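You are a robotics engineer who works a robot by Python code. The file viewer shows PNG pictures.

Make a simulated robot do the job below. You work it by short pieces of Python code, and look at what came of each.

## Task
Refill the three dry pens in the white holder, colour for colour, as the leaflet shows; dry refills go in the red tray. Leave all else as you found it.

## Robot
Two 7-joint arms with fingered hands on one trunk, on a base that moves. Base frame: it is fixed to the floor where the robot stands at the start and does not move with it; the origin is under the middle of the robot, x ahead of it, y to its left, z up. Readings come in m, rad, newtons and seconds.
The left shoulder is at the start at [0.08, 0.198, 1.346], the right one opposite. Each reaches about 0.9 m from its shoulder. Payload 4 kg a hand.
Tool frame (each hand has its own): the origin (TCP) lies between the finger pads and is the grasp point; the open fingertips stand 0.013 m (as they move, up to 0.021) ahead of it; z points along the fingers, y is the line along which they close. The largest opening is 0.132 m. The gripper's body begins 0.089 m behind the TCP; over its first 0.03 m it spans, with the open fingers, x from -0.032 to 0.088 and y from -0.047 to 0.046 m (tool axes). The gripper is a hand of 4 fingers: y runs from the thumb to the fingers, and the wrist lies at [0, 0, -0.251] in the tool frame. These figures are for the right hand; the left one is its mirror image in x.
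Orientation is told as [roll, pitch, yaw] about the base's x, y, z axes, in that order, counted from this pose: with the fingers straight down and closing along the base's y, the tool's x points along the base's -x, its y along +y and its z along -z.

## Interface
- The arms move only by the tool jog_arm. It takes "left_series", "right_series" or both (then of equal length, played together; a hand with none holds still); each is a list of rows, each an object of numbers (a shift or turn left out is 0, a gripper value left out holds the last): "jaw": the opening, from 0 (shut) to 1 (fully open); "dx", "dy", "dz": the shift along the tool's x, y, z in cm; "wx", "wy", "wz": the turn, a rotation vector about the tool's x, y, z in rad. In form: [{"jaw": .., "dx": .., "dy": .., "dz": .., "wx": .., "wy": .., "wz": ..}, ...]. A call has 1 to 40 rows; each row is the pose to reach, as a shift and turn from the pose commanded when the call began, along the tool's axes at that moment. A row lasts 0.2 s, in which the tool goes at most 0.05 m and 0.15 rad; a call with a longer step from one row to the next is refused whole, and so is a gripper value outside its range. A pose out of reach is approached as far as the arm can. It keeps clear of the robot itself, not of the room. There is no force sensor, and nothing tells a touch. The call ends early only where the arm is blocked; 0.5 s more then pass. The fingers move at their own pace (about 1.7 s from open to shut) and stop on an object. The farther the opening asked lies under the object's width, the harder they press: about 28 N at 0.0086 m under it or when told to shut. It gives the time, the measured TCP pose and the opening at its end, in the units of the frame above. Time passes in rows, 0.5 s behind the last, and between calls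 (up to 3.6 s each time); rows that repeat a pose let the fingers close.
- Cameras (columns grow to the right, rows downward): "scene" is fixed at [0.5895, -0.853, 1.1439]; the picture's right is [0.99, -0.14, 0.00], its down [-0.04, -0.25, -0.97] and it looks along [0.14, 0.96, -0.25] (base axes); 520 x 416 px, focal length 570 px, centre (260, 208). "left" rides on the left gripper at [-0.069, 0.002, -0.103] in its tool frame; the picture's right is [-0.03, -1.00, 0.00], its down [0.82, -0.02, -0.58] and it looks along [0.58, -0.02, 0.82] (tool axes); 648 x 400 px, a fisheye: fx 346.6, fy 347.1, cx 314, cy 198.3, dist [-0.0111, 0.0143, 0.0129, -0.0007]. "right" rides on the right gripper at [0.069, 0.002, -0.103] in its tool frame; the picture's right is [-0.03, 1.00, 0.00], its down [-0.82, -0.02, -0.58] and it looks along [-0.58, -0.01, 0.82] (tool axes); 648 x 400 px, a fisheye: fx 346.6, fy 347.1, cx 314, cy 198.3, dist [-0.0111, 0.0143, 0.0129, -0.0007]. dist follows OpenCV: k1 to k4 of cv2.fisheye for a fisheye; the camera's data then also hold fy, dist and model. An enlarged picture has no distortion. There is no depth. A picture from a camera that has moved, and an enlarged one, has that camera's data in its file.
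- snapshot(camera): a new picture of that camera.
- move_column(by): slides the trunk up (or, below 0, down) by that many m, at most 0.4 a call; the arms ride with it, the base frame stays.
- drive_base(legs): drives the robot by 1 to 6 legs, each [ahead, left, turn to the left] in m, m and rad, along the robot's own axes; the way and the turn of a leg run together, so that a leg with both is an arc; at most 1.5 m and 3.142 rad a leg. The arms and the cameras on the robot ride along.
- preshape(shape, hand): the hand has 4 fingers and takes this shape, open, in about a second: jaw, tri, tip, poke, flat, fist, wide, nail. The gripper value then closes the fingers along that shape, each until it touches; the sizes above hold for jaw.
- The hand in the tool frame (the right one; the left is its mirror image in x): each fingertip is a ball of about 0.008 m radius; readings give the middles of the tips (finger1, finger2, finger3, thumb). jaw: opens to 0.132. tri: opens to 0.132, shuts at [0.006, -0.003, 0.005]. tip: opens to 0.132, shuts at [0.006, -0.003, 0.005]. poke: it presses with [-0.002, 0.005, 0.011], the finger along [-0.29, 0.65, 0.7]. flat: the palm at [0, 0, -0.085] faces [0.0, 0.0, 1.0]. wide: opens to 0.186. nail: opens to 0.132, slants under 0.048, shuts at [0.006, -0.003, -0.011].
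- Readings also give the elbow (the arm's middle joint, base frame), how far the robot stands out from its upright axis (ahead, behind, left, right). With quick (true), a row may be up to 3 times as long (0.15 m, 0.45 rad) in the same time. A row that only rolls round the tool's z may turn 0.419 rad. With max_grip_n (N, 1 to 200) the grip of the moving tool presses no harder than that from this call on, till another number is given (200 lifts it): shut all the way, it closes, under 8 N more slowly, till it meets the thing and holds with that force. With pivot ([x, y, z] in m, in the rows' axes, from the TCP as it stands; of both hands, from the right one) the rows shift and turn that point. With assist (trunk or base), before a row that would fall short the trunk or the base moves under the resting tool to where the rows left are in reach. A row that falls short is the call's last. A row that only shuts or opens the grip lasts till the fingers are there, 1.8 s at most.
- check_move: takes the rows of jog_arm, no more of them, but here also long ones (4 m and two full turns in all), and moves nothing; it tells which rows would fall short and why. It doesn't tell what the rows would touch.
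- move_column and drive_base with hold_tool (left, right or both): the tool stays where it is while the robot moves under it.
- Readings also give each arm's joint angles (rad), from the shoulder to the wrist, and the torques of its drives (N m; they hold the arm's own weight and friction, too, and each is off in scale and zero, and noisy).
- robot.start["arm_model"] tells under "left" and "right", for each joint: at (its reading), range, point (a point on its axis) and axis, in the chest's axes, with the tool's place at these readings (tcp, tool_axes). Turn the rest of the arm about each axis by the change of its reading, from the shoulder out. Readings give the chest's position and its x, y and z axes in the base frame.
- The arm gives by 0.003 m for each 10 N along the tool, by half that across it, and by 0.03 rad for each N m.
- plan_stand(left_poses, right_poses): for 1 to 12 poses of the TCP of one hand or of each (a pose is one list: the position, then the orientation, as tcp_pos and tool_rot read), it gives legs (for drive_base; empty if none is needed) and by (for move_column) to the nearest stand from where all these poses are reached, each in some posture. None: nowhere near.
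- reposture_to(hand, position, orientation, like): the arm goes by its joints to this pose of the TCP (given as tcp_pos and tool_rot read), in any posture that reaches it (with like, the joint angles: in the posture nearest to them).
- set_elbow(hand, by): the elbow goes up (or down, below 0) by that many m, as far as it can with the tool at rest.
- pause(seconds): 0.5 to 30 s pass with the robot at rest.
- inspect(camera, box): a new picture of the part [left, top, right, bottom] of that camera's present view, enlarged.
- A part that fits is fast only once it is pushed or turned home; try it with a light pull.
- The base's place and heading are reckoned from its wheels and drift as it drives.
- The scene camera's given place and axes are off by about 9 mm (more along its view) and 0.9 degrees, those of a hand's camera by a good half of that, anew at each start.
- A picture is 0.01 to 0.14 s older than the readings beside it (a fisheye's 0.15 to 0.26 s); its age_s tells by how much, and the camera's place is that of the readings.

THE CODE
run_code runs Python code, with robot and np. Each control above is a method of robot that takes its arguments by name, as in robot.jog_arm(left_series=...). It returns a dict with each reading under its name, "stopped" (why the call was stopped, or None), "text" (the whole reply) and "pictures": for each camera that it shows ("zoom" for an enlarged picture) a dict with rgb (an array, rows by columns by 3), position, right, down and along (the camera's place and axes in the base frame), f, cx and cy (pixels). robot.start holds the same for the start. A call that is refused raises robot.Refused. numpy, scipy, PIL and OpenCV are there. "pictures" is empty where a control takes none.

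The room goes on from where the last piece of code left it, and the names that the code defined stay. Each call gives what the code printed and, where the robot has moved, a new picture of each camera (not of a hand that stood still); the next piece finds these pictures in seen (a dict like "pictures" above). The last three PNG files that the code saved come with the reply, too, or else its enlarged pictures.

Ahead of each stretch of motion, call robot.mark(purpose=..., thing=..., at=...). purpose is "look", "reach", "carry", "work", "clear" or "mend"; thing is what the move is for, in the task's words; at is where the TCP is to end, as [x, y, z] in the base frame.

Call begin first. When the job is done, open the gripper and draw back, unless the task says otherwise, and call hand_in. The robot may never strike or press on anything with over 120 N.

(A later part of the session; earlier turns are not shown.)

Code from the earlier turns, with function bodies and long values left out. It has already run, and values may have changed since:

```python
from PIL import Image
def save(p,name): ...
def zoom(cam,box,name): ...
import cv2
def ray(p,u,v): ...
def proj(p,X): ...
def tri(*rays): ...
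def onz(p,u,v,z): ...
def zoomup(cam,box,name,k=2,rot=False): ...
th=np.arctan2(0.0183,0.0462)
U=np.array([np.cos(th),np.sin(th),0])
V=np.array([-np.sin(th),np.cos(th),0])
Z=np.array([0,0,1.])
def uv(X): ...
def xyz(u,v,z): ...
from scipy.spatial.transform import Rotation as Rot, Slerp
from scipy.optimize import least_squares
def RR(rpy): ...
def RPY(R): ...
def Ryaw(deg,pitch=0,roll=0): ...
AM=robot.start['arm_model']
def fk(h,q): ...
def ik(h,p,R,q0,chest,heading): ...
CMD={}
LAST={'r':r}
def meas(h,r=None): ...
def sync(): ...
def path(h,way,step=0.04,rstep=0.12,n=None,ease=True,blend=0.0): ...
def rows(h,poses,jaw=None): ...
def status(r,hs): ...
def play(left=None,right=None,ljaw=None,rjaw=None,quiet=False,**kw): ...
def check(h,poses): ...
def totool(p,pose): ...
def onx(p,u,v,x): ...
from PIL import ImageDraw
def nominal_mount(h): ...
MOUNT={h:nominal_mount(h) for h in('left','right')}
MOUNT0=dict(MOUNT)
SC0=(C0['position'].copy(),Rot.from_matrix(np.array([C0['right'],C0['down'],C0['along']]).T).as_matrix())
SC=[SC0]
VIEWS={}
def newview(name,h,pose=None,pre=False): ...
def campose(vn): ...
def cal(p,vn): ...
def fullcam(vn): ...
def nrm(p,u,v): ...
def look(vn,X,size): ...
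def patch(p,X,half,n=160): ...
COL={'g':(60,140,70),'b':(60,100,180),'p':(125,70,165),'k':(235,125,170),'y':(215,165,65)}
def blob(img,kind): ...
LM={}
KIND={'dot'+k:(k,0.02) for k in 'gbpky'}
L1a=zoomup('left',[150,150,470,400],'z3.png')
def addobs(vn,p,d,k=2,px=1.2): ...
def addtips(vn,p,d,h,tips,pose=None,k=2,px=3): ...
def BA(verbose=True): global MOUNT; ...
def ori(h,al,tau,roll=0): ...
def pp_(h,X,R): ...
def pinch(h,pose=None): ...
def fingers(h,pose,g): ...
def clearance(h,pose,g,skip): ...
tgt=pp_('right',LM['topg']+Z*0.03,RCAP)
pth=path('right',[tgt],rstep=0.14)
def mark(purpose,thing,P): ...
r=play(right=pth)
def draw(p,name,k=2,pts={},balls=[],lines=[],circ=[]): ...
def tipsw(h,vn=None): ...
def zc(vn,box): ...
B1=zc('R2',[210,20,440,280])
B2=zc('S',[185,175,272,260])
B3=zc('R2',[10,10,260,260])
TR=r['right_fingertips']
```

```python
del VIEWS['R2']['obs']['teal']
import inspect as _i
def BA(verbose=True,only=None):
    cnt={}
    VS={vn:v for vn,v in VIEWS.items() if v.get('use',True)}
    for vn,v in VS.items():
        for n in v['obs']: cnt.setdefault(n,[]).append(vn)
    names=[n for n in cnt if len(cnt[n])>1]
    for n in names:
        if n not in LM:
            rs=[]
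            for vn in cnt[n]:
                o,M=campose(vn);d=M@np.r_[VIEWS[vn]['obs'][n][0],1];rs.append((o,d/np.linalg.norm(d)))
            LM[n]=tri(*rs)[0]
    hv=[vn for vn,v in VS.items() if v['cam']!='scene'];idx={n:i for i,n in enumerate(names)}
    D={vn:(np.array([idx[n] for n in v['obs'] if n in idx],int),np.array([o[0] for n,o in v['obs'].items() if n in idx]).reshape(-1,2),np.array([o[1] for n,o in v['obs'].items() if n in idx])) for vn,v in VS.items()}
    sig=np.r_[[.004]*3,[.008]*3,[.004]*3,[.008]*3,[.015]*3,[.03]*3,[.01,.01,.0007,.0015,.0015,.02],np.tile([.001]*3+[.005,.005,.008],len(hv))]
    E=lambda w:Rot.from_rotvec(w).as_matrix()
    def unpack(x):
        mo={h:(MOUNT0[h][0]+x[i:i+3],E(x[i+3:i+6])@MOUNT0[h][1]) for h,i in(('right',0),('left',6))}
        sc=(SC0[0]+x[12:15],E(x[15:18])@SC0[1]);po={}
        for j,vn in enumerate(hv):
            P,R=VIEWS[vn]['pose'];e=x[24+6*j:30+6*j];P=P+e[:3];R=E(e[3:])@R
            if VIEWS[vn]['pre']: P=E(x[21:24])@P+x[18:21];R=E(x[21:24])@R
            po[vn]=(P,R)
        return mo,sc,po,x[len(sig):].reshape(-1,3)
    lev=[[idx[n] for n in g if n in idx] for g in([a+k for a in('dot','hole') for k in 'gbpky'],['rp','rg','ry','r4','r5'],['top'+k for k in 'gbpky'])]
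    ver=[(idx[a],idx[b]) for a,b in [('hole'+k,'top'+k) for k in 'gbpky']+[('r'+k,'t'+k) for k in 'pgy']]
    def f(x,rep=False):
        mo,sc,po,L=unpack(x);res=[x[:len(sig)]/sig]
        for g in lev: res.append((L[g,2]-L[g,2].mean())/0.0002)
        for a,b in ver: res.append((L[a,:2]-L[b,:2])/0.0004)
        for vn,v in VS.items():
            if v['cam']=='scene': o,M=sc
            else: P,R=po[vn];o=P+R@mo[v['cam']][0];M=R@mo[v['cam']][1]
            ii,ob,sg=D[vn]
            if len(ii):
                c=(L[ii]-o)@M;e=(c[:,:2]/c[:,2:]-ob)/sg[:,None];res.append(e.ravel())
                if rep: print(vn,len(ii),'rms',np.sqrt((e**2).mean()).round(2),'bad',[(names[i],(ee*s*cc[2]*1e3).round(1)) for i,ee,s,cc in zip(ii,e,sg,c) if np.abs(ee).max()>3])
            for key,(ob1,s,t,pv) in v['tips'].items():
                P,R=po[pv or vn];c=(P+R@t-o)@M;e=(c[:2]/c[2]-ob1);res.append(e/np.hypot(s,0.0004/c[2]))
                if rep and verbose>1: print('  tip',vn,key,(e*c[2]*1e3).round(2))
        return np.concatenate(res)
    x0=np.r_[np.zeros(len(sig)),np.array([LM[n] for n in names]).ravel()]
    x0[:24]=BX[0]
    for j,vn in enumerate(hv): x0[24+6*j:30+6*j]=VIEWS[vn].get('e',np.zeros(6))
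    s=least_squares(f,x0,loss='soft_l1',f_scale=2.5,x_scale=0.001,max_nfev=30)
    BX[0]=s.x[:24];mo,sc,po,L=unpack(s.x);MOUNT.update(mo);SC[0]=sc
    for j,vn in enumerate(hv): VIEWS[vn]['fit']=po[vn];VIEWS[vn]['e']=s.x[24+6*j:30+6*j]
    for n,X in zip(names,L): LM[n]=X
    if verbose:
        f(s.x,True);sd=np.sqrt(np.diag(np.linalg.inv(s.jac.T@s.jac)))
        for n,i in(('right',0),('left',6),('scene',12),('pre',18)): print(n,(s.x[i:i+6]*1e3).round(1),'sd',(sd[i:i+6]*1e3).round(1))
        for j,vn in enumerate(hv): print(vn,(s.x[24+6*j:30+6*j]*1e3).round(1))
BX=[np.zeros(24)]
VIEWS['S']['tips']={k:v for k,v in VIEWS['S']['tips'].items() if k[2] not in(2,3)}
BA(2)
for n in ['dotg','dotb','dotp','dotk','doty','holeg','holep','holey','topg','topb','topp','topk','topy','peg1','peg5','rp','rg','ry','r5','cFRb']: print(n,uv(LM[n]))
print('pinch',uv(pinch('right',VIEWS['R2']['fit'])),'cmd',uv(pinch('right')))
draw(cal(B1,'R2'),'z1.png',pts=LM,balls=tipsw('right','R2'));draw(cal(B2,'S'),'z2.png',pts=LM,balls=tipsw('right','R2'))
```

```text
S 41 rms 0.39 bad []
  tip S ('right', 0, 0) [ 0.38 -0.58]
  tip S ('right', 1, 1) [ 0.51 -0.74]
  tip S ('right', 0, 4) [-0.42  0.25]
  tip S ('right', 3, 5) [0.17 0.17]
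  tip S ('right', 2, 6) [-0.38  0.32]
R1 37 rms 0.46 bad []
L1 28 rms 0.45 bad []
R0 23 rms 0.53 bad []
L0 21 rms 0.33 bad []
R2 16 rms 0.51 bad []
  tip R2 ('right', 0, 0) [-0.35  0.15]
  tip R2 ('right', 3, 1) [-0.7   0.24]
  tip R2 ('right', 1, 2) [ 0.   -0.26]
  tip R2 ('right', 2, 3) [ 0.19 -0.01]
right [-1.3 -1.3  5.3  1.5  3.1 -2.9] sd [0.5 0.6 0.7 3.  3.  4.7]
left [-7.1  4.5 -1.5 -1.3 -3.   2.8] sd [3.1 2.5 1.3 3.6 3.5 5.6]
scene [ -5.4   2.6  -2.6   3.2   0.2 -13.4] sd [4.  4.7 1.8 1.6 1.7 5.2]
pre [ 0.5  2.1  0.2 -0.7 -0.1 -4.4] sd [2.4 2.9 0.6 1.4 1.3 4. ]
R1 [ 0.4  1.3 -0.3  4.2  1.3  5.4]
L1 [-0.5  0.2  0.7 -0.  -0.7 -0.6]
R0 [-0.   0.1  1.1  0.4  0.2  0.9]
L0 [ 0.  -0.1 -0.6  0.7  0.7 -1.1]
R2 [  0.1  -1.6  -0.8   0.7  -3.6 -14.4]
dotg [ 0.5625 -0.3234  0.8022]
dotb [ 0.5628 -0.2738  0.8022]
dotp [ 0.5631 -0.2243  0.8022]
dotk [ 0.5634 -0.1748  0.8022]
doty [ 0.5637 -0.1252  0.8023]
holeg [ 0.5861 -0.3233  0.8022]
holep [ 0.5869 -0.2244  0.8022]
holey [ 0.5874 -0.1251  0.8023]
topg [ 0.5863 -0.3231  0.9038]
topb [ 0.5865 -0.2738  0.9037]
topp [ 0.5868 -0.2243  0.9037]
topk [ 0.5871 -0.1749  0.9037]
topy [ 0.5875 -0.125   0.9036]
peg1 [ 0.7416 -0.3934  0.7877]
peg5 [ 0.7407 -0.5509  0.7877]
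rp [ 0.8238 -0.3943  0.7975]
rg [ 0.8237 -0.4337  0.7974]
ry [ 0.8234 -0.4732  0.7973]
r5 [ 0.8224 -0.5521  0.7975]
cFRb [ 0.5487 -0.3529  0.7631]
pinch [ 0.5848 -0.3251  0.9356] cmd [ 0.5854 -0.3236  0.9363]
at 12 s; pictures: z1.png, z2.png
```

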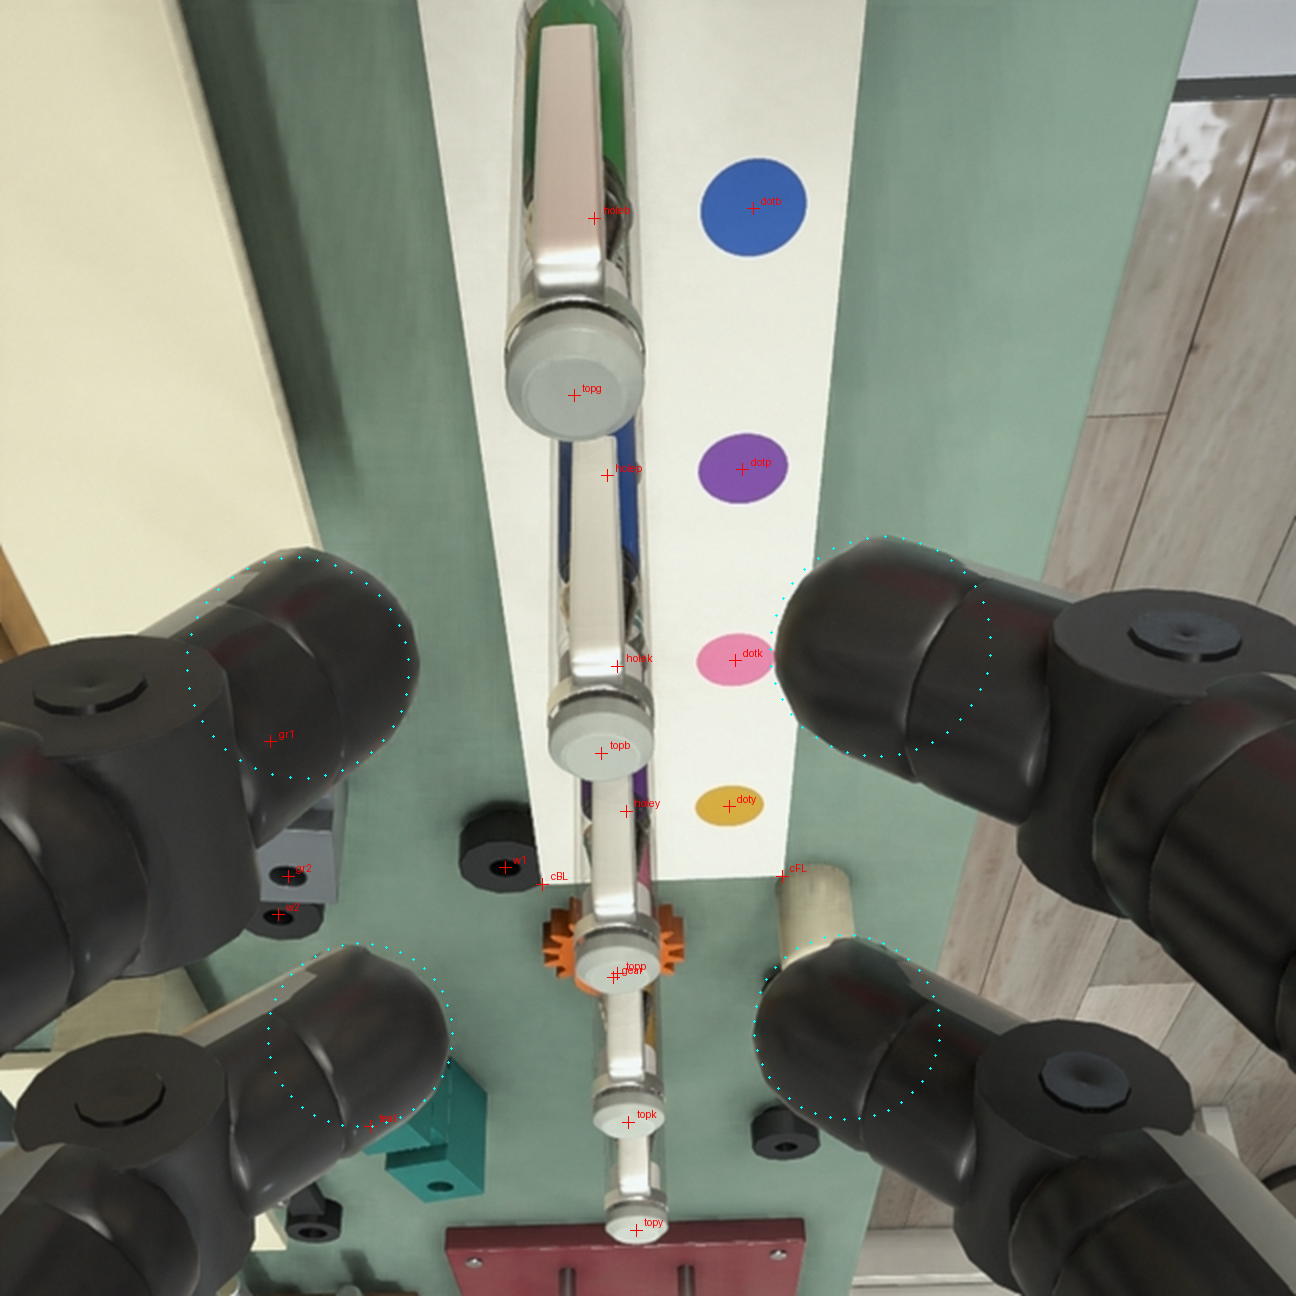

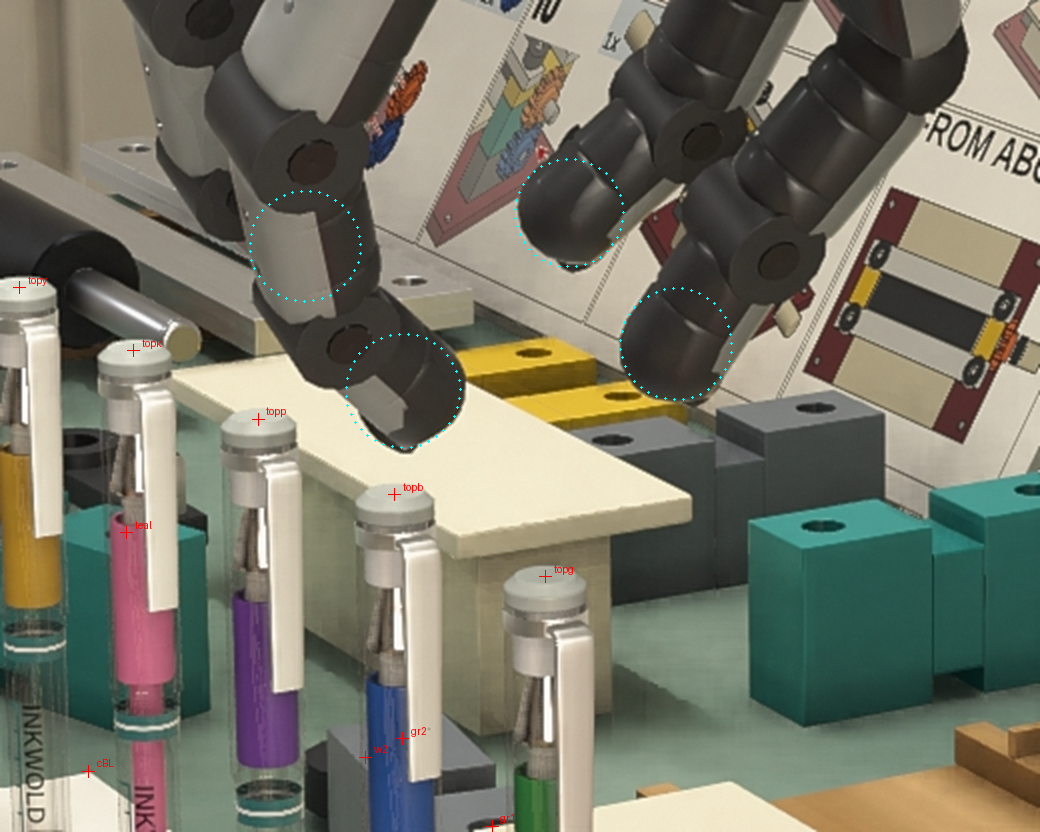

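```python
BIAS={'right':np.zeros(3),'left':np.zeros(3)}
def setbias(h,vn):
    BIAS[h]=pinch(h,VIEWS[vn]['fit'])-pinch(h);print('true pinch',uv(pinch(h,VIEWS[vn]['fit'])),'bias mm',(uv(BIAS[h])*1e3).round(1))
def aim(h,X,R=None): return pp_(h,np.array(X)-BIAS[h],CMD[h][1] if R is None else R)
def pnp(vn,verbose=True):
    v=VIEWS[vn];h=v['cam'];ns=[n for n in v['obs'] if n in LM];E=lambda w:Rot.from_rotvec(w).as_matrix()
    L=np.array([LM[n] for n in ns]).reshape(-1,3);ob=np.array([v['obs'][n][0] for n in ns]).reshape(-1,2);sg=np.array([v['obs'][n][1] for n in ns])
    sig=np.array([.001]*3+[.005,.005,.008]);st=[t for t in VIEWS['S']['tips'].values() if t[3]==vn]
    def f(e):
        P=v['pose'][0]+e[:3];R=E(e[3:])@v['pose'][1];c=(L-P-R@MOUNT[h][0])@(R@MOUNT[h][1])
        res=[e/sig,((c[:,:2]/c[:,2:]-ob)/np.hypot(sg,0.00012/c[:,2])[:,None]).ravel()]
        for ob1,s,t,_ in st:
            c=(P+R@t-SC[0][0])@SC[0][1];res.append((c[:2]/c[2]-ob1)/np.hypot(s,0.0004/c[2]))
        return np.concatenate(res)
    s=least_squares(f,np.zeros(6),loss='soft_l1',f_scale=2.5,x_scale=0.001);e=s.x
    v['e']=e;v['fit']=(v['pose'][0]+e[:3],E(e[3:])@v['pose'][1])
    if verbose: print(vn,'e',(e*1e3).round(1),'sd',(np.sqrt(np.diag(np.linalg.inv(s.jac.T@s.jac)))*1e3).round(1),'res',dict(zip(ns,np.linalg.norm(s.fun[6:6+2*len(ns)].reshape(-1,2),axis=1).round(1).tolist())))
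setbias('right','R2')
GZ=-0.012
w=[aim('right',LM['topg']+Z*0.012),aim('right',LM['topg']+Z*GZ)]
mark('reach','cap of the green pen',w[-1][0])
r=play(right=path('right',w,step=0.012))
newview('R3','right');VIEWS['R3']['fit']=(meas('right')[0]+VIEWS['R2']['e'][:3],Rot.from_rotvec(VIEWS['R2']['e'][3:]).as_matrix()@meas('right')[1])
B1=zc('R3',[210,20,440,280]);draw(B1,'z1.png',pts=LM,balls=tipsw('right','R3'))
B2=zc('S',[185,205,272,290]);draw(B2,'z2.png',pts=LM,balls=tipsw('right','R3'))
```

```text
true pinch [ 0.5848 -0.3251  0.9356] bias mm [-0.6 -1.5 -0.8]
right t 12.9 uvz [ 0.5849 -0.3093  0.9024] err mm(uvz) [-2.4 -2.3 -2. ] rot err [-0.002 -0.001 -0.005] gap 0.0245
  tips [[0.0179, 0.0211, 0.0062], [-0.0182, 0.0213, 0.006], [-0.0181, -0.0212, 0.0059], [0.0179, -0.0217, 0.0046]] 
  q [0.03, -0.703, 1.201, 1.354, 2.681, 2.33, -0.775] chest [0.2581, -0.0999, 1.3437]
at 13 s; pictures: scene, right, z1.png, z2.png
```

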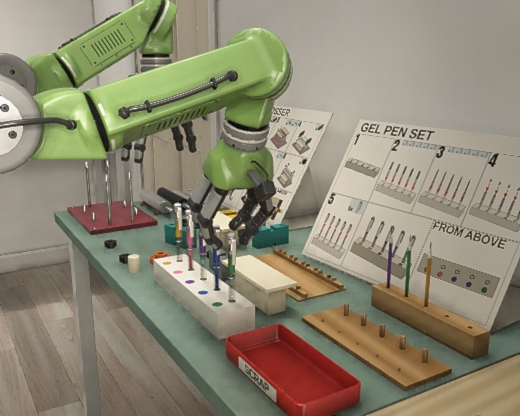

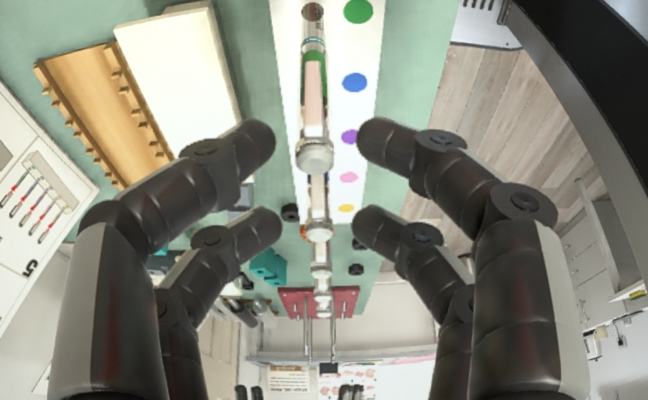

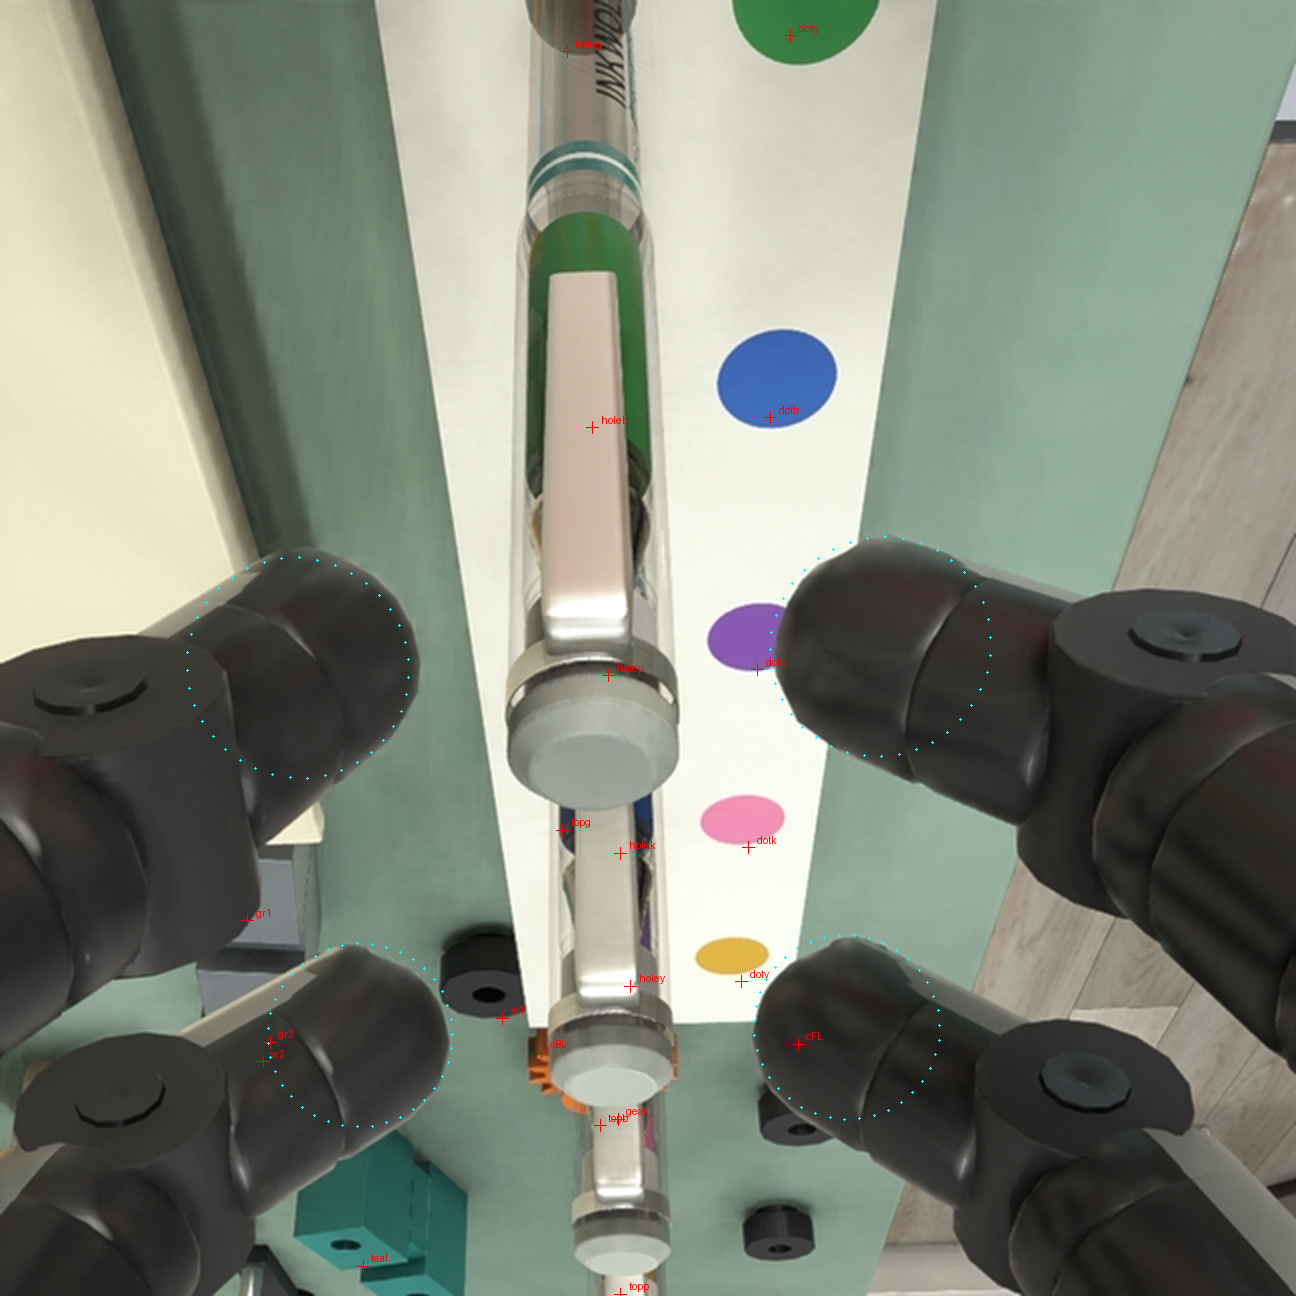

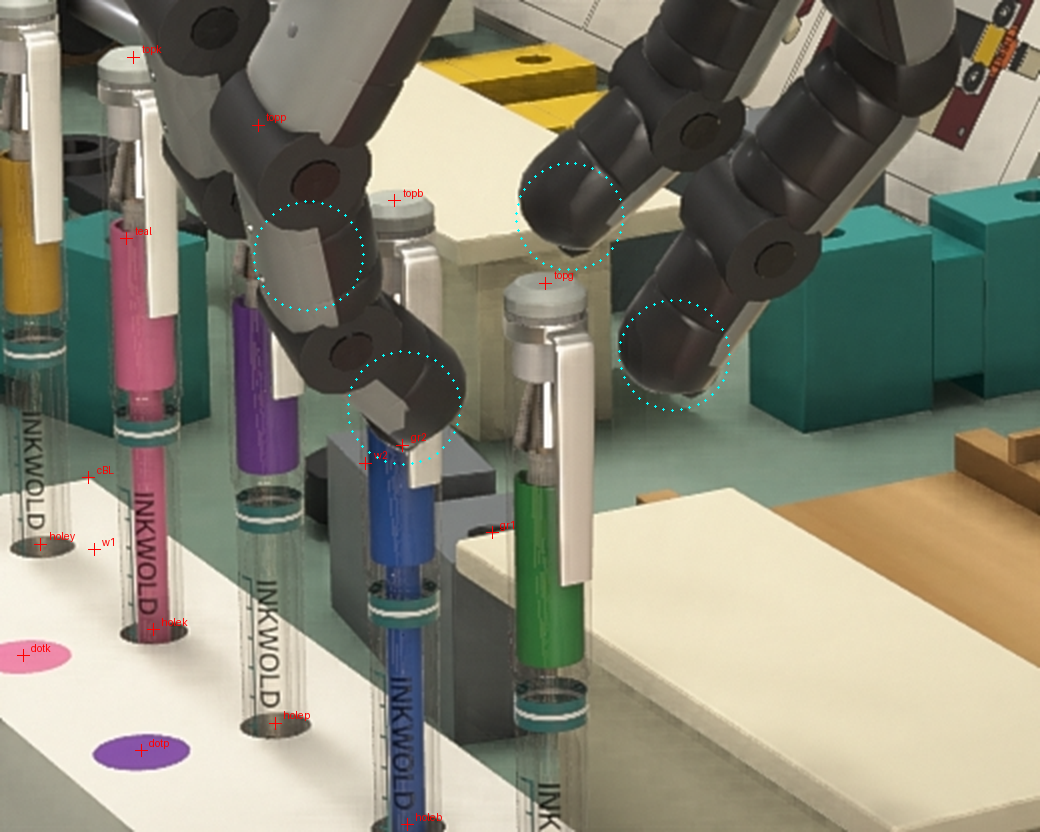

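```python
def cview(name,h,prev=None):
    """view at rest: prior pose from the camera's reported place and the commanded pose"""
    s=seen[h];M=Rot.from_matrix(np.array([s['right'],s['down'],s['along']]).T).as_matrix();R=M@MOUNT0[h][1].T;P=s['position']-R@MOUNT0[h][0]
    print('cam-reported minus cmd mm',(uv(P-CMD[h][0])*1e3).round(1),Rot.from_matrix(R@CMD[h][1].T).as_rotvec().round(4))
    newview(name,h,(P,R));e=VIEWS[prev]['e'] if prev else np.zeros(6)
    VIEWS[name]['fit']=(P+e[:3],Rot.from_rotvec(e[3:]).as_matrix()@R);return name
def auto(vn,names,sheet=None):
    ims=[]
    for n in names:
        kind,half=KIND[n];p=look(vn,LM[n],half*3)
        if p is None: continue
        img,Mx=patch(p,LM[n],half,200);b=blob(img,kind);img=img.copy()
        if b and b[2]<0.03 and b[0]<70:
            e=b[1];cs=cv2.ellipse2Poly((int(e[0][0]*16),int(e[0][1]*16)),(int(e[1][0]*8),int(e[1][1]*8)),int(e[2]),0,360,10)/16.
            px=(cs+1/32)@Mx[:,:2].T+Mx[:,2]+0.5
            if n.startswith('dot') or kind=='dark':
                W=np.array([onz(p,u,v,LM[n][2]) for u,v in px]);A=np.c_[2*W[:,:2],np.ones(len(W))];c=np.linalg.lstsq(A,(W[:,:2]**2).sum(1),rcond=None)[0]
                rad=np.linalg.norm(W[:,:2]-c[:2],axis=1);u,v=proj(p,np.r_[c[:2],LM[n][2]]);ok=rad.std()<0.05*rad.mean()
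            else: u,v=np.array(e[0])@Mx[:,:2].T+Mx[:,2]+0.5;ok=True
            if ok: VIEWS[vn]['obs'][n]=(nrm(p,u,v),0.0005 if VIEWS[vn]['cam']!='scene' else 0.0002)
            cv2.ellipse(img,e,(255,0,0) if ok else (0,0,255),1)
        cv2.putText(img,n,(3,14),0,0.5,(255,0,0));ims.append(img)
    if sheet and ims:
        while len(ims)%6: ims.append(np.zeros_like(ims[0]))
        Image.fromarray(np.vstack([np.hstack(ims[i:i+6]) for i in range(0,len(ims),6)])).save(sheet)
    print(vn,'auto',[n for n in names if n in VIEWS[vn]['obs']])
for n in('w1','w2','gr1','gr2','teal'): KIND[n]=('dark',0.009)
for n in('FAg','FAb','FAp','FAk','Bg','Bb','Bp','Bk','By'): KIND[n]=(n[-1],0.012)
DOTS=['dot'+k for k in 'gbpky']
cview('R3','right','R2');auto('R3',DOTS+['w1','By'],'z3.png');pnp('R3');setbias('right','R3')
B1=zc('R3',[210,20,440,280]);draw(B1,'z1.png',pts=LM,balls=tipsw('right','R3'))
B2=zc('S',[185,205,272,290]);draw(B2,'z2.png',pts=LM,balls=tipsw('right','R3'))
```

```text
cam-reported minus cmd mm [-1.8 -1.  -0.7] [-0.0014  0.0009 -0.005 ]
Traceback (most recent call last):
  File "code24", line 30, in <module>
    cview('R3','right','R2');auto('R3',DOTS+['w1','By'],'z3.png');pnp('R3');setbias('right','R3')
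                             ~~~~^^^^^^^^^^^^^^^^^^^^^^^^^^^^^^^^
  File "code24", line 12, in auto
    img,Mx=patch(p,LM[n],half,200);b=blob(img,kind);img=img.copy()
                                     ~~~~^^^^^^^^^^
  File "code16", line 46, in blob
    e=cv2.fitEllipse(c);a=np.pi*e[1][0]*e[1][1]/4;q=abs(cv2.contourArea(c)/a-1)
                                                        ~~~~~~~~~~~~~~~~~~^~
ZeroDivisionError: float division by zero
at 13 s; pictures: 058_zoom.png, 059_zoom.png, 060_zoom.png
```

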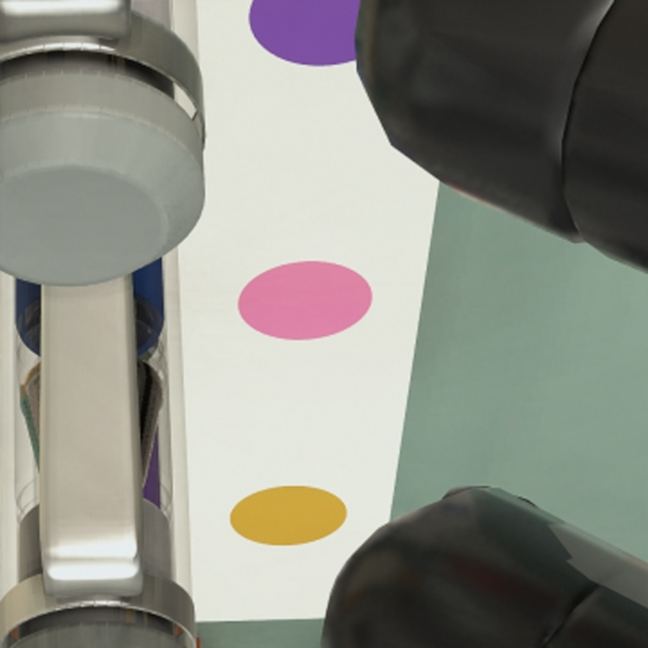

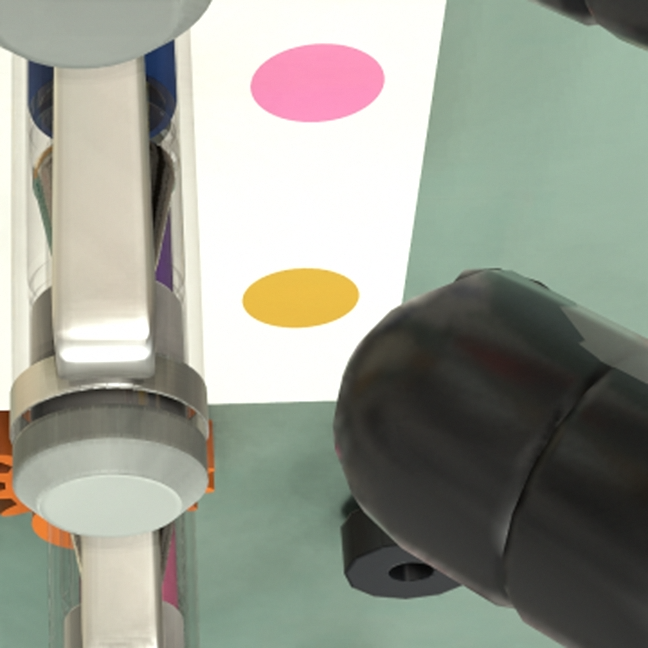

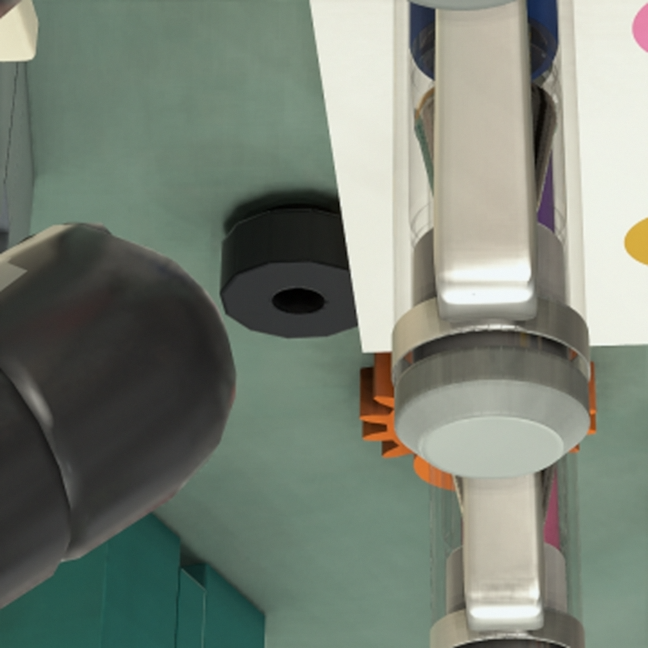

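```python
def blob(img,kind):
    hsv=cv2.cvtColor(cv2.GaussianBlur(img,(0,0),1.0),cv2.COLOR_RGB2LAB).astype(float)
    if kind=='dark': f=-hsv[...,0]
    else:
        c=cv2.cvtColor(np.uint8([[COL[kind]]]),cv2.COLOR_RGB2LAB)[0,0].astype(float)[1:]-128
        ab=hsv[...,1:]-128;cn=c/np.linalg.norm(c);f=ab@cn-0.7*np.abs(ab@np.array([-cn[1],cn[0]]))
    n=img.shape[0];cen=f[n//5:-n//5,n//5:-n//5]
    hi=np.percentile(cen,98.5);lo=np.median(cen) if kind=='dark' else 0;m=(f>(hi+lo)/2).astype(np.uint8)
    cs,_=cv2.findContours(m,cv2.RETR_EXTERNAL,cv2.CHAIN_APPROX_NONE);best=None
    for c in cs:
        if len(c)<25: continue
        e=cv2.fitEllipse(c);a=np.pi*e[1][0]*e[1][1]/4
        if not a>40: continue
        q=abs(cv2.contourArea(c)/a-1)
        t=np.radians(e[2]);d=c[:,0]-np.array(e[0]);rr=np.hypot((d@[np.cos(t),np.sin(t)])/(e[1][0]/2),(d@[-np.sin(t),np.cos(t)])/(e[1][1]/2))
        q=max(q,(rr.std()*min(e[1])/2-0.3)*0.1)
        sc=np.hypot(e[0][0]-n/2,e[0][1]-n/2)+300*q
        if best is None or sc<best[0]: best=(sc,e,q)
    return best
cview('R3','right','R2');auto('R3',DOTS+['w1','By'],'z3.png');pnp('R3');setbias('right','R3')
B1=zc('R3',[210,20,440,280]);draw(B1,'z1.png',pts=LM,balls=tipsw('right','R3'))
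B2=zc('S',[185,205,272,290]);draw(B2,'z2.png',pts=LM,balls=tipsw('right','R3'))
```

```text
cam-reported minus cmd mm [-1.8 -1.  -0.7] [-0.0014  0.0009 -0.005 ]
R3 auto ['dotg', 'dotb', 'dotk', 'doty', 'w1']
R3 e [0.8 0.4 1.  4.8 1.9 4.7] sd [0.4 0.2 0.7 2.1 3.8 1. ] res {'dotg': 0.4, 'dotb': 0.5, 'dotk': 0.2, 'doty': 0.3, 'w1': 0.4}
true pinch [ 0.5861 -0.3226  0.8928] bias mm [-0.9 -0.9  0.3]
at 13 s; pictures: z3.png, z1.png, z2.png
```

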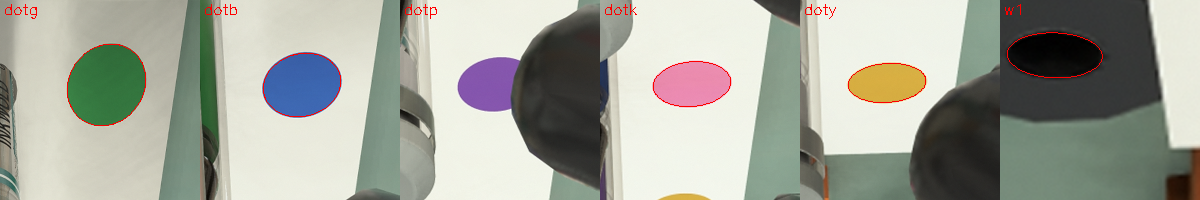

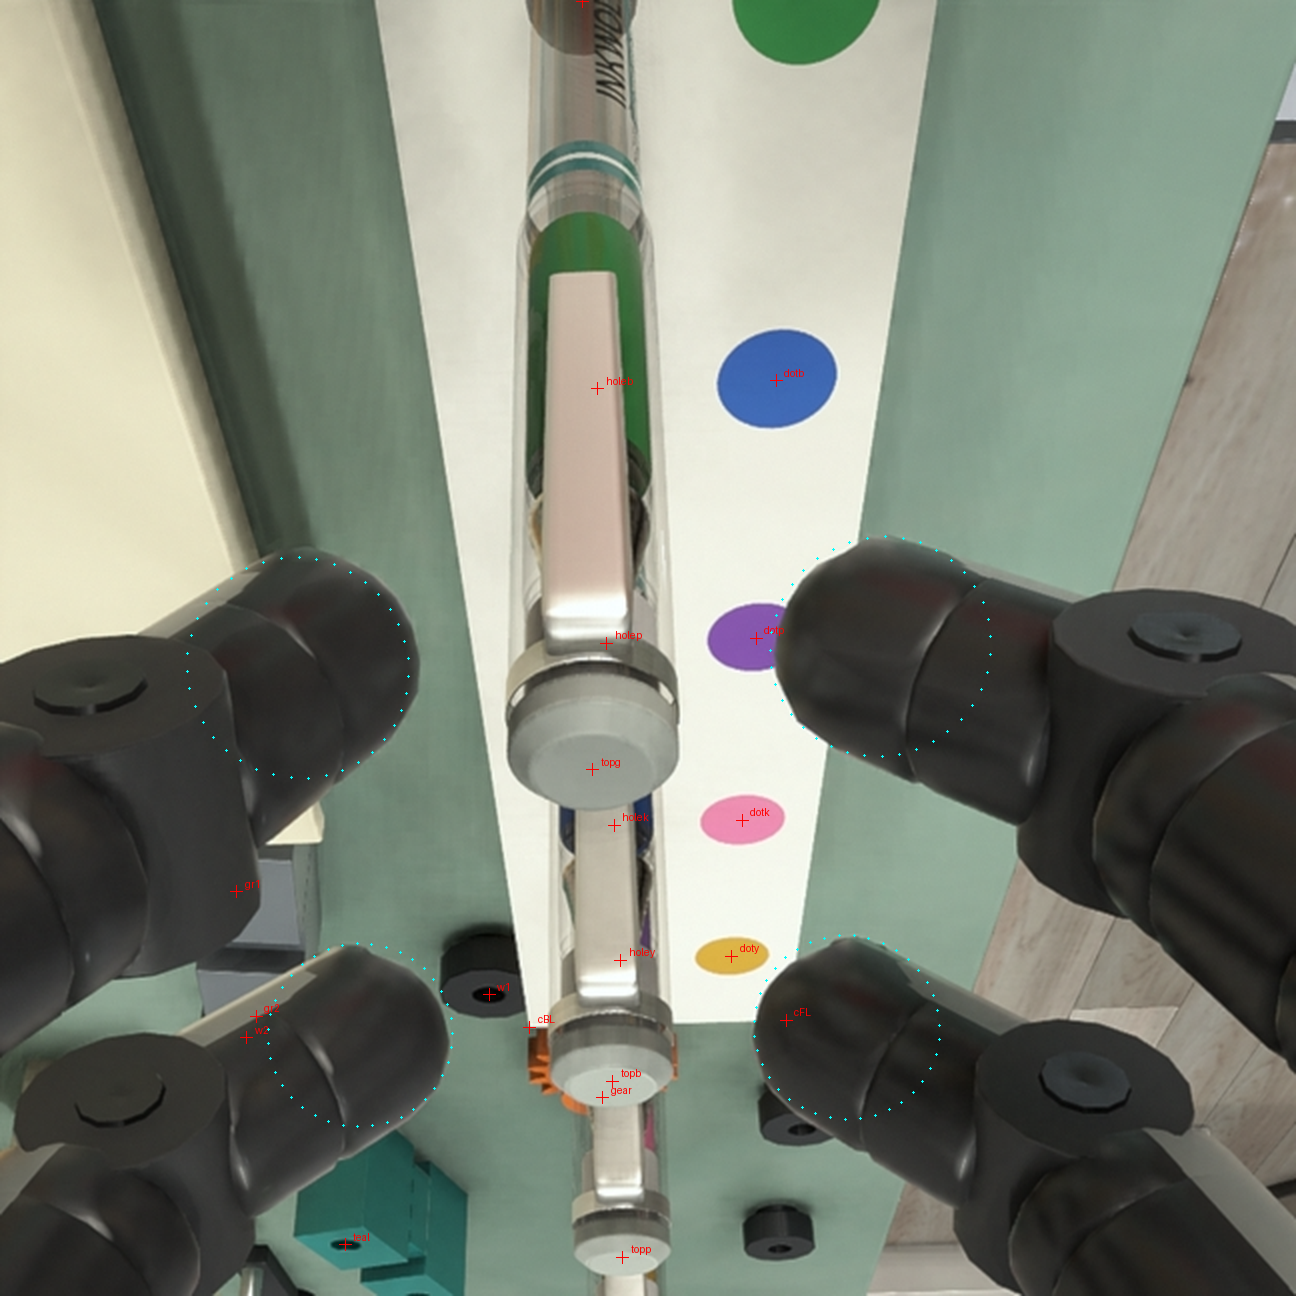

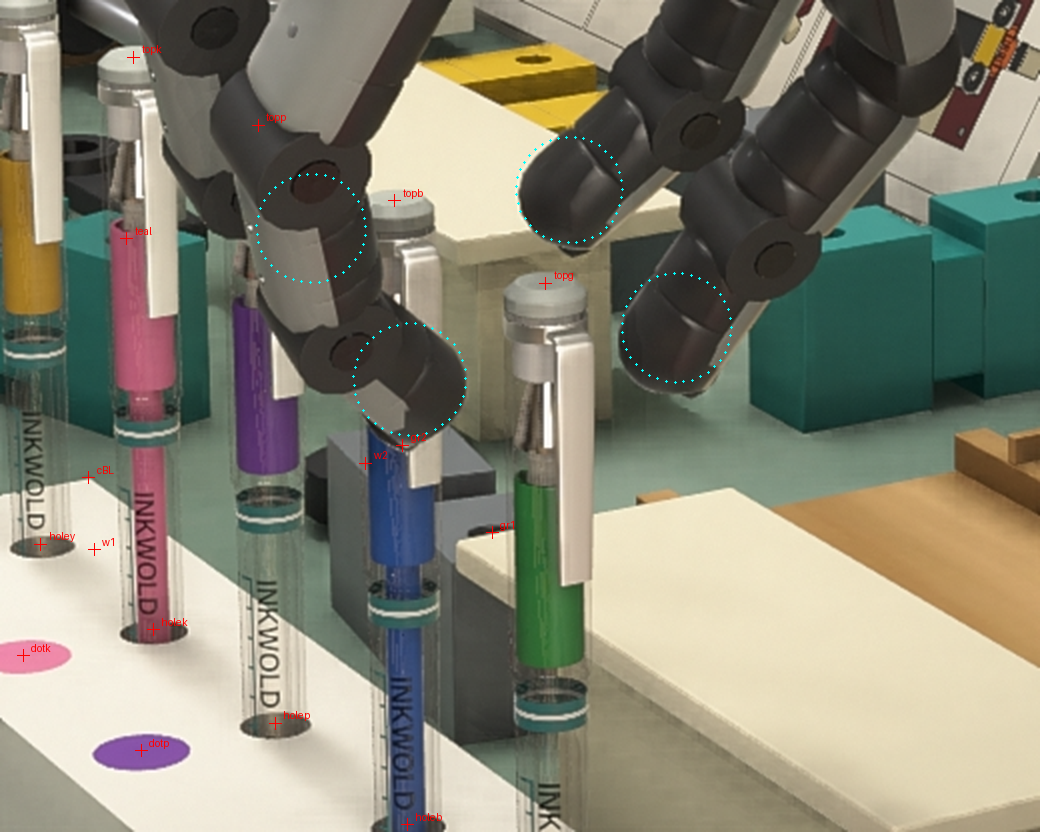

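```python
addobs('R3',B1,dict(topg=(592,771),topb=(611.5,1086),cBL=(528,1027),teal=(346,1245)),px=2)
addtips('S',B2,{0:(408,387),3:(675,335),2:(573,196)},'right',TR,pose='R3',px=3)
pnp('R3');setbias('right','R3')
SREF={}
SREF['pens']=zc('S',[165,215,262,315])
mark('work','cap of the green pen',CMD['right'][0]+Z*0.008)
r=play(right=[CMD['right']],rjaw=0.0,max_grip_n=20)
GRASP={'capg':CMD['right']}
C1=zc('R3',[210,20,440,280]);draw(C1,'z1.png',k=1)
P0,R0_=CMD['right']
r=play(right=[(P0+Z*d,R0_) for d in(0.002,0.005,0.008)])
C2=zc('S',[185,205,272,290]);draw(C2,'z2.png',pts=LM)
C3=zc('R3',[210,20,440,280]);draw(C3,'z3.png',k=1)
```

```text
R3 e [0.7 0.5 0.5 6.  2.6 4.3] sd [0.1 0.2 0.2 0.9 1.4 0.8] res {'dotg': 0.8, 'dotb': 0.7, 'dotk': 0.4, 'doty': 0.5, 'w1': 0.3, 'topg': 1.3, 'topb': 0.6, 'cBL': 0.8, 'teal': 0.5}
true pinch [ 0.586  -0.3224  0.8923] bias mm [-0.9 -0.7 -0.2]
right t 14.2 uvz [ 0.585  -0.3094  0.9025] err mm(uvz) [-2.3 -2.3 -1.9] rot err [-0.001 -0.002 -0.006] gap 0.0034
  tips [[0.018, 0.0122, 0.005], [-0.0192, 0.0051, 0.0049], [-0.0181, -0.0049, 0.0047], [0.0183, -0.0128, 0.0051]] 
  q [0.03, -0.705, 1.201, 1.356, 2.681, 2.33, -0.775] chest [0.258, -0.0999, 1.3437]
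right t 15.3 uvz [ 0.5842 -0.3073  0.9119] err mm(uvz) [-3.1 -0.3 -0.5] rot err [-0.001 -0.002 -0.006] gap 0.0046
  tips [[0.0185, 0.011, 0.0055], [-0.0179, 0.0043, 0.004], [-0.0177, -0.0046, 0.0043], [0.0173, -0.0118, 0.0048]] 
  q [0.026, -0.721, 1.234, 1.346, 2.676, 2.339, -0.777] chest [0.2575, -0.1007, 1.3481]
at 15 s; pictures: scene, right, z1.png, z2.png, z3.png
```

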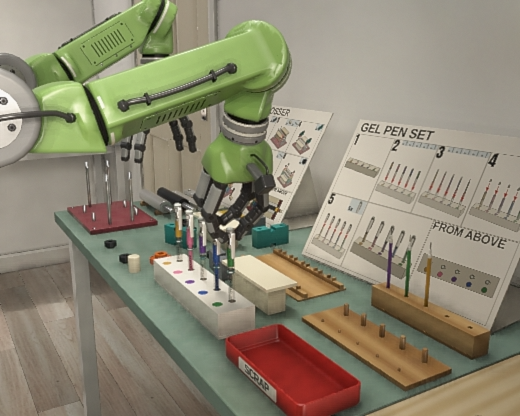

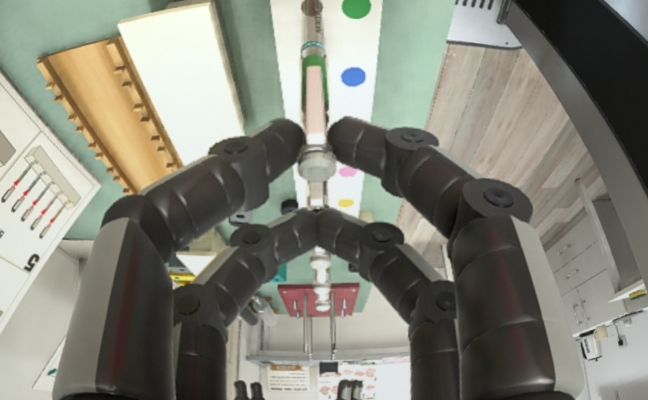

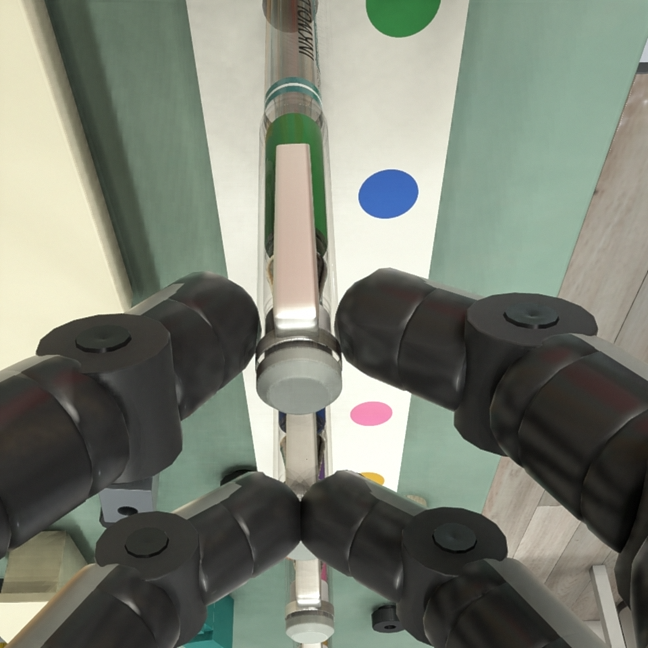

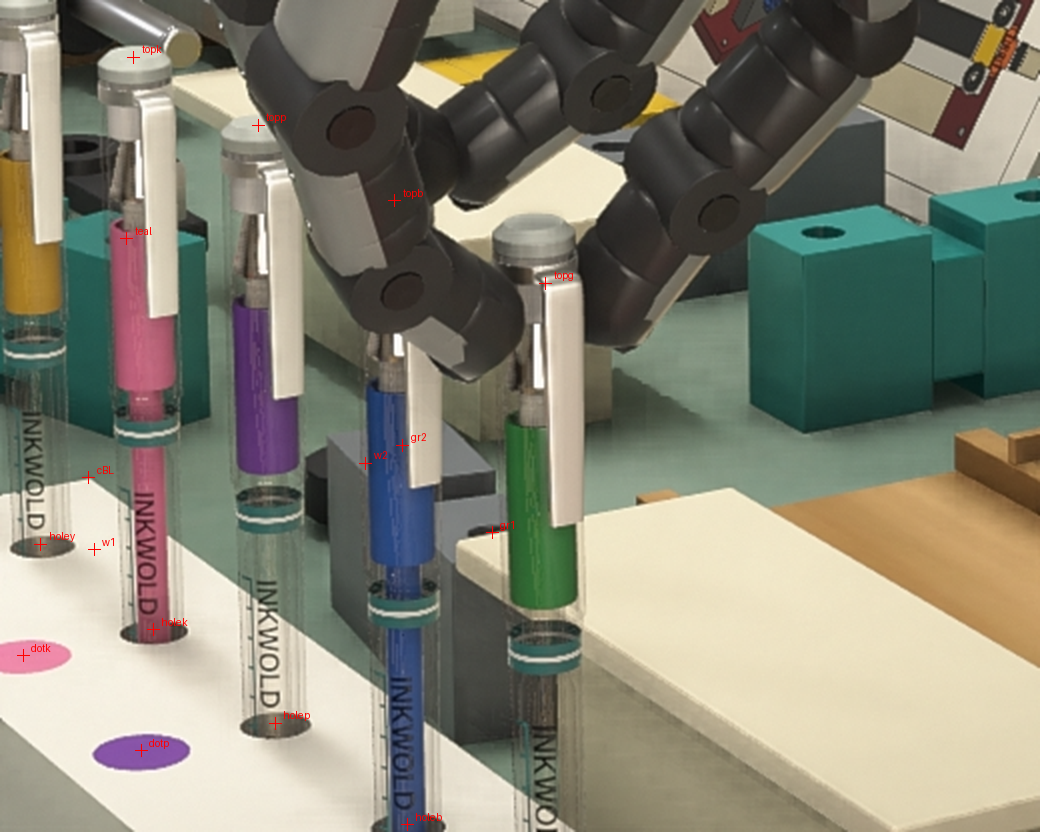

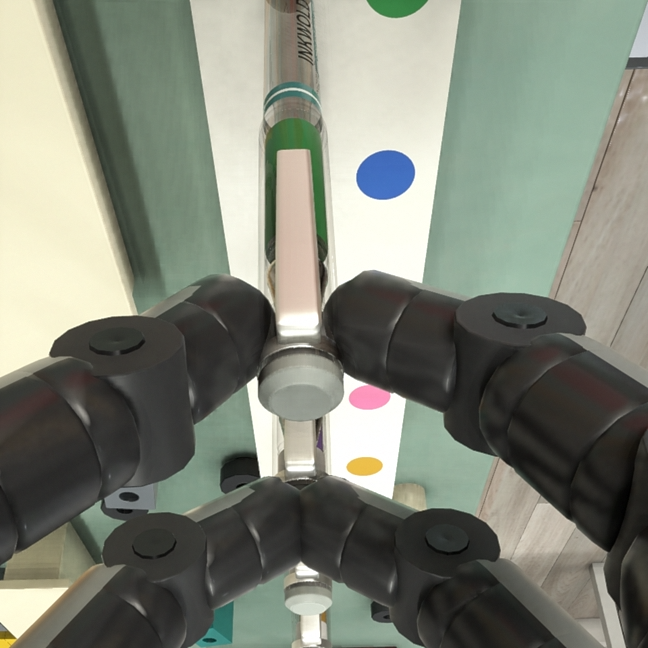

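```python
print(r['text'])
def oriL(phi,beta): return ori('left',np.degrees(th)-phi+180,-(90-beta))
ch=np.array(r['chest position']);hd=r['robot x, y, heading'][2]
rng=np.random.default_rng(0)
for k in 'gpy':
  for phi in(10,):
    R=oriL(phi,0);X=LM['hole'+k].copy();X[2]=0.835;P=X-R@np.array([0,0,.0055])
    sols=[]
    for i in range(12):
        lo,hi=np.array(AM['left']['range']).T
        q,e=ik('left',P,R,rng.uniform(lo,hi),ch,hd)
        if e<1e-3 and not any(np.abs(q[4:]-s[4:]).max()<0.8 for s in sols): sols.append(q)
    print(k,phi,[s.round(2) for s in sols])
R=oriL(10,0);print(uv(R[:,0]),uv(R[:,1]),uv(R[:,2]),RPY(R))
X=LM['holeg'].copy();X[2]=0.835;P=X-R@np.array([0,0,.0055])
way=[(xyz(0.54,-0.05,0.93),oriL(10,45)),(P-R[:,2]*0.06,R),(P,R)]
pl=path('left',way,rstep=0.14);print(len(pl));check('left',pl)
```

```text
time: 15.3
left_tcp_pos: [0.5644, 0.2778, 0.9699]
left_tool_rot: [0.0, 0.004, 2.362]
left_finger_gap: 0.132
left_shape: jaw
left_fingertips: [[-0.0175, 0.0748, 0.0055], [0.0181, 0.0739, 0.0045], [0.0185, -0.0743, 0.0053], [-0.018, -0.0732, 0.0053]]
left_joint angles: [0.154, -0.541, 1.307, 1.302, 1.836, 2.875, -1.021]
left_joint torques: [0.26, 5.92, 9.32, 5.18, -0.06, -0.08, -0.04]
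left_elbow: [0.3118, 0.137, 1.1045]
right_tcp_pos: [0.6563, -0.0706, 0.9119]
right_tool_rot: [0.001, -0.385, 1.918]
right_finger_gap: 0.0046
right_shape: tip
right_fingertips: [[0.0185, 0.011, 0.0055], [-0.0179, 0.0043, 0.004], [-0.0177, -0.0046, 0.0043], [0.0173, -0.0118, 0.0048]]
right_joint angles: [0.026, -0.721, 1.234, 1.346, 2.676, 2.339, -0.777]
right_joint torques: [1.02, 3.24, 10.19, 5.32, 0.34, 0.36, 0.14]
right_elbow: [0.4017, -0.2586, 1.093]
right joints allow a turn about the tool's z of: [4.014, -2.269]
trunk travel left (down, up): [-0.755, 0.085]
robot x, y, heading: [0.2551, -0.0994, 0.354]
stands out: [0.506, 0.275, 0.339, 0.275]
chest position: [0.2575, -0.1007, 1.3481]
chest axes: [[0.9384, 0.3456, -0.0012], [-0.3456, 0.9384, -0.0002], [0.0011, 0.0006, 1.0]]
g 10 [array([-1.38, -0.17,  0.47,  0.69, -1.31, -1.53, -2.08]), array([-1.38, -0.05,  0.13,  0.98,  0.96,  1.52,  0.1 ])]
p 10 [array([-1.3 , -0.22, -0.11,  1.4 ,  0.95,  1.42,  0.14]), array([ 1.85, -1.14,  0.32,  1.12,  1.87, -2.09, -0.58]), array([-1.3 , -0.19, -0.17,  1.43, -1.38, -1.42, -2.19])]
y 10 [array([-1.04, -0.54,  0.08,  1.43,  0.81,  1.21,  0.39])]
solution.py:74: UserWarning: Gimbal lock detected. Setting third angle to zero since it is not possible to uniquely determine all angles.
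[-0.  0. -1.] [0.1736 0.9848 0.    ] [ 0.9848 -0.1736 -0.    ] [ 0.2026 -1.5708  0.    ]
31
every row is in reach
left fingertips at the last pose, as now bent (base frame): [[0.648, -0.012, 0.853], [0.648, -0.012, 0.817], [0.678, -0.157, 0.817], [0.678, -0.157, 0.853]]
at 15 s; pictures: scene
```

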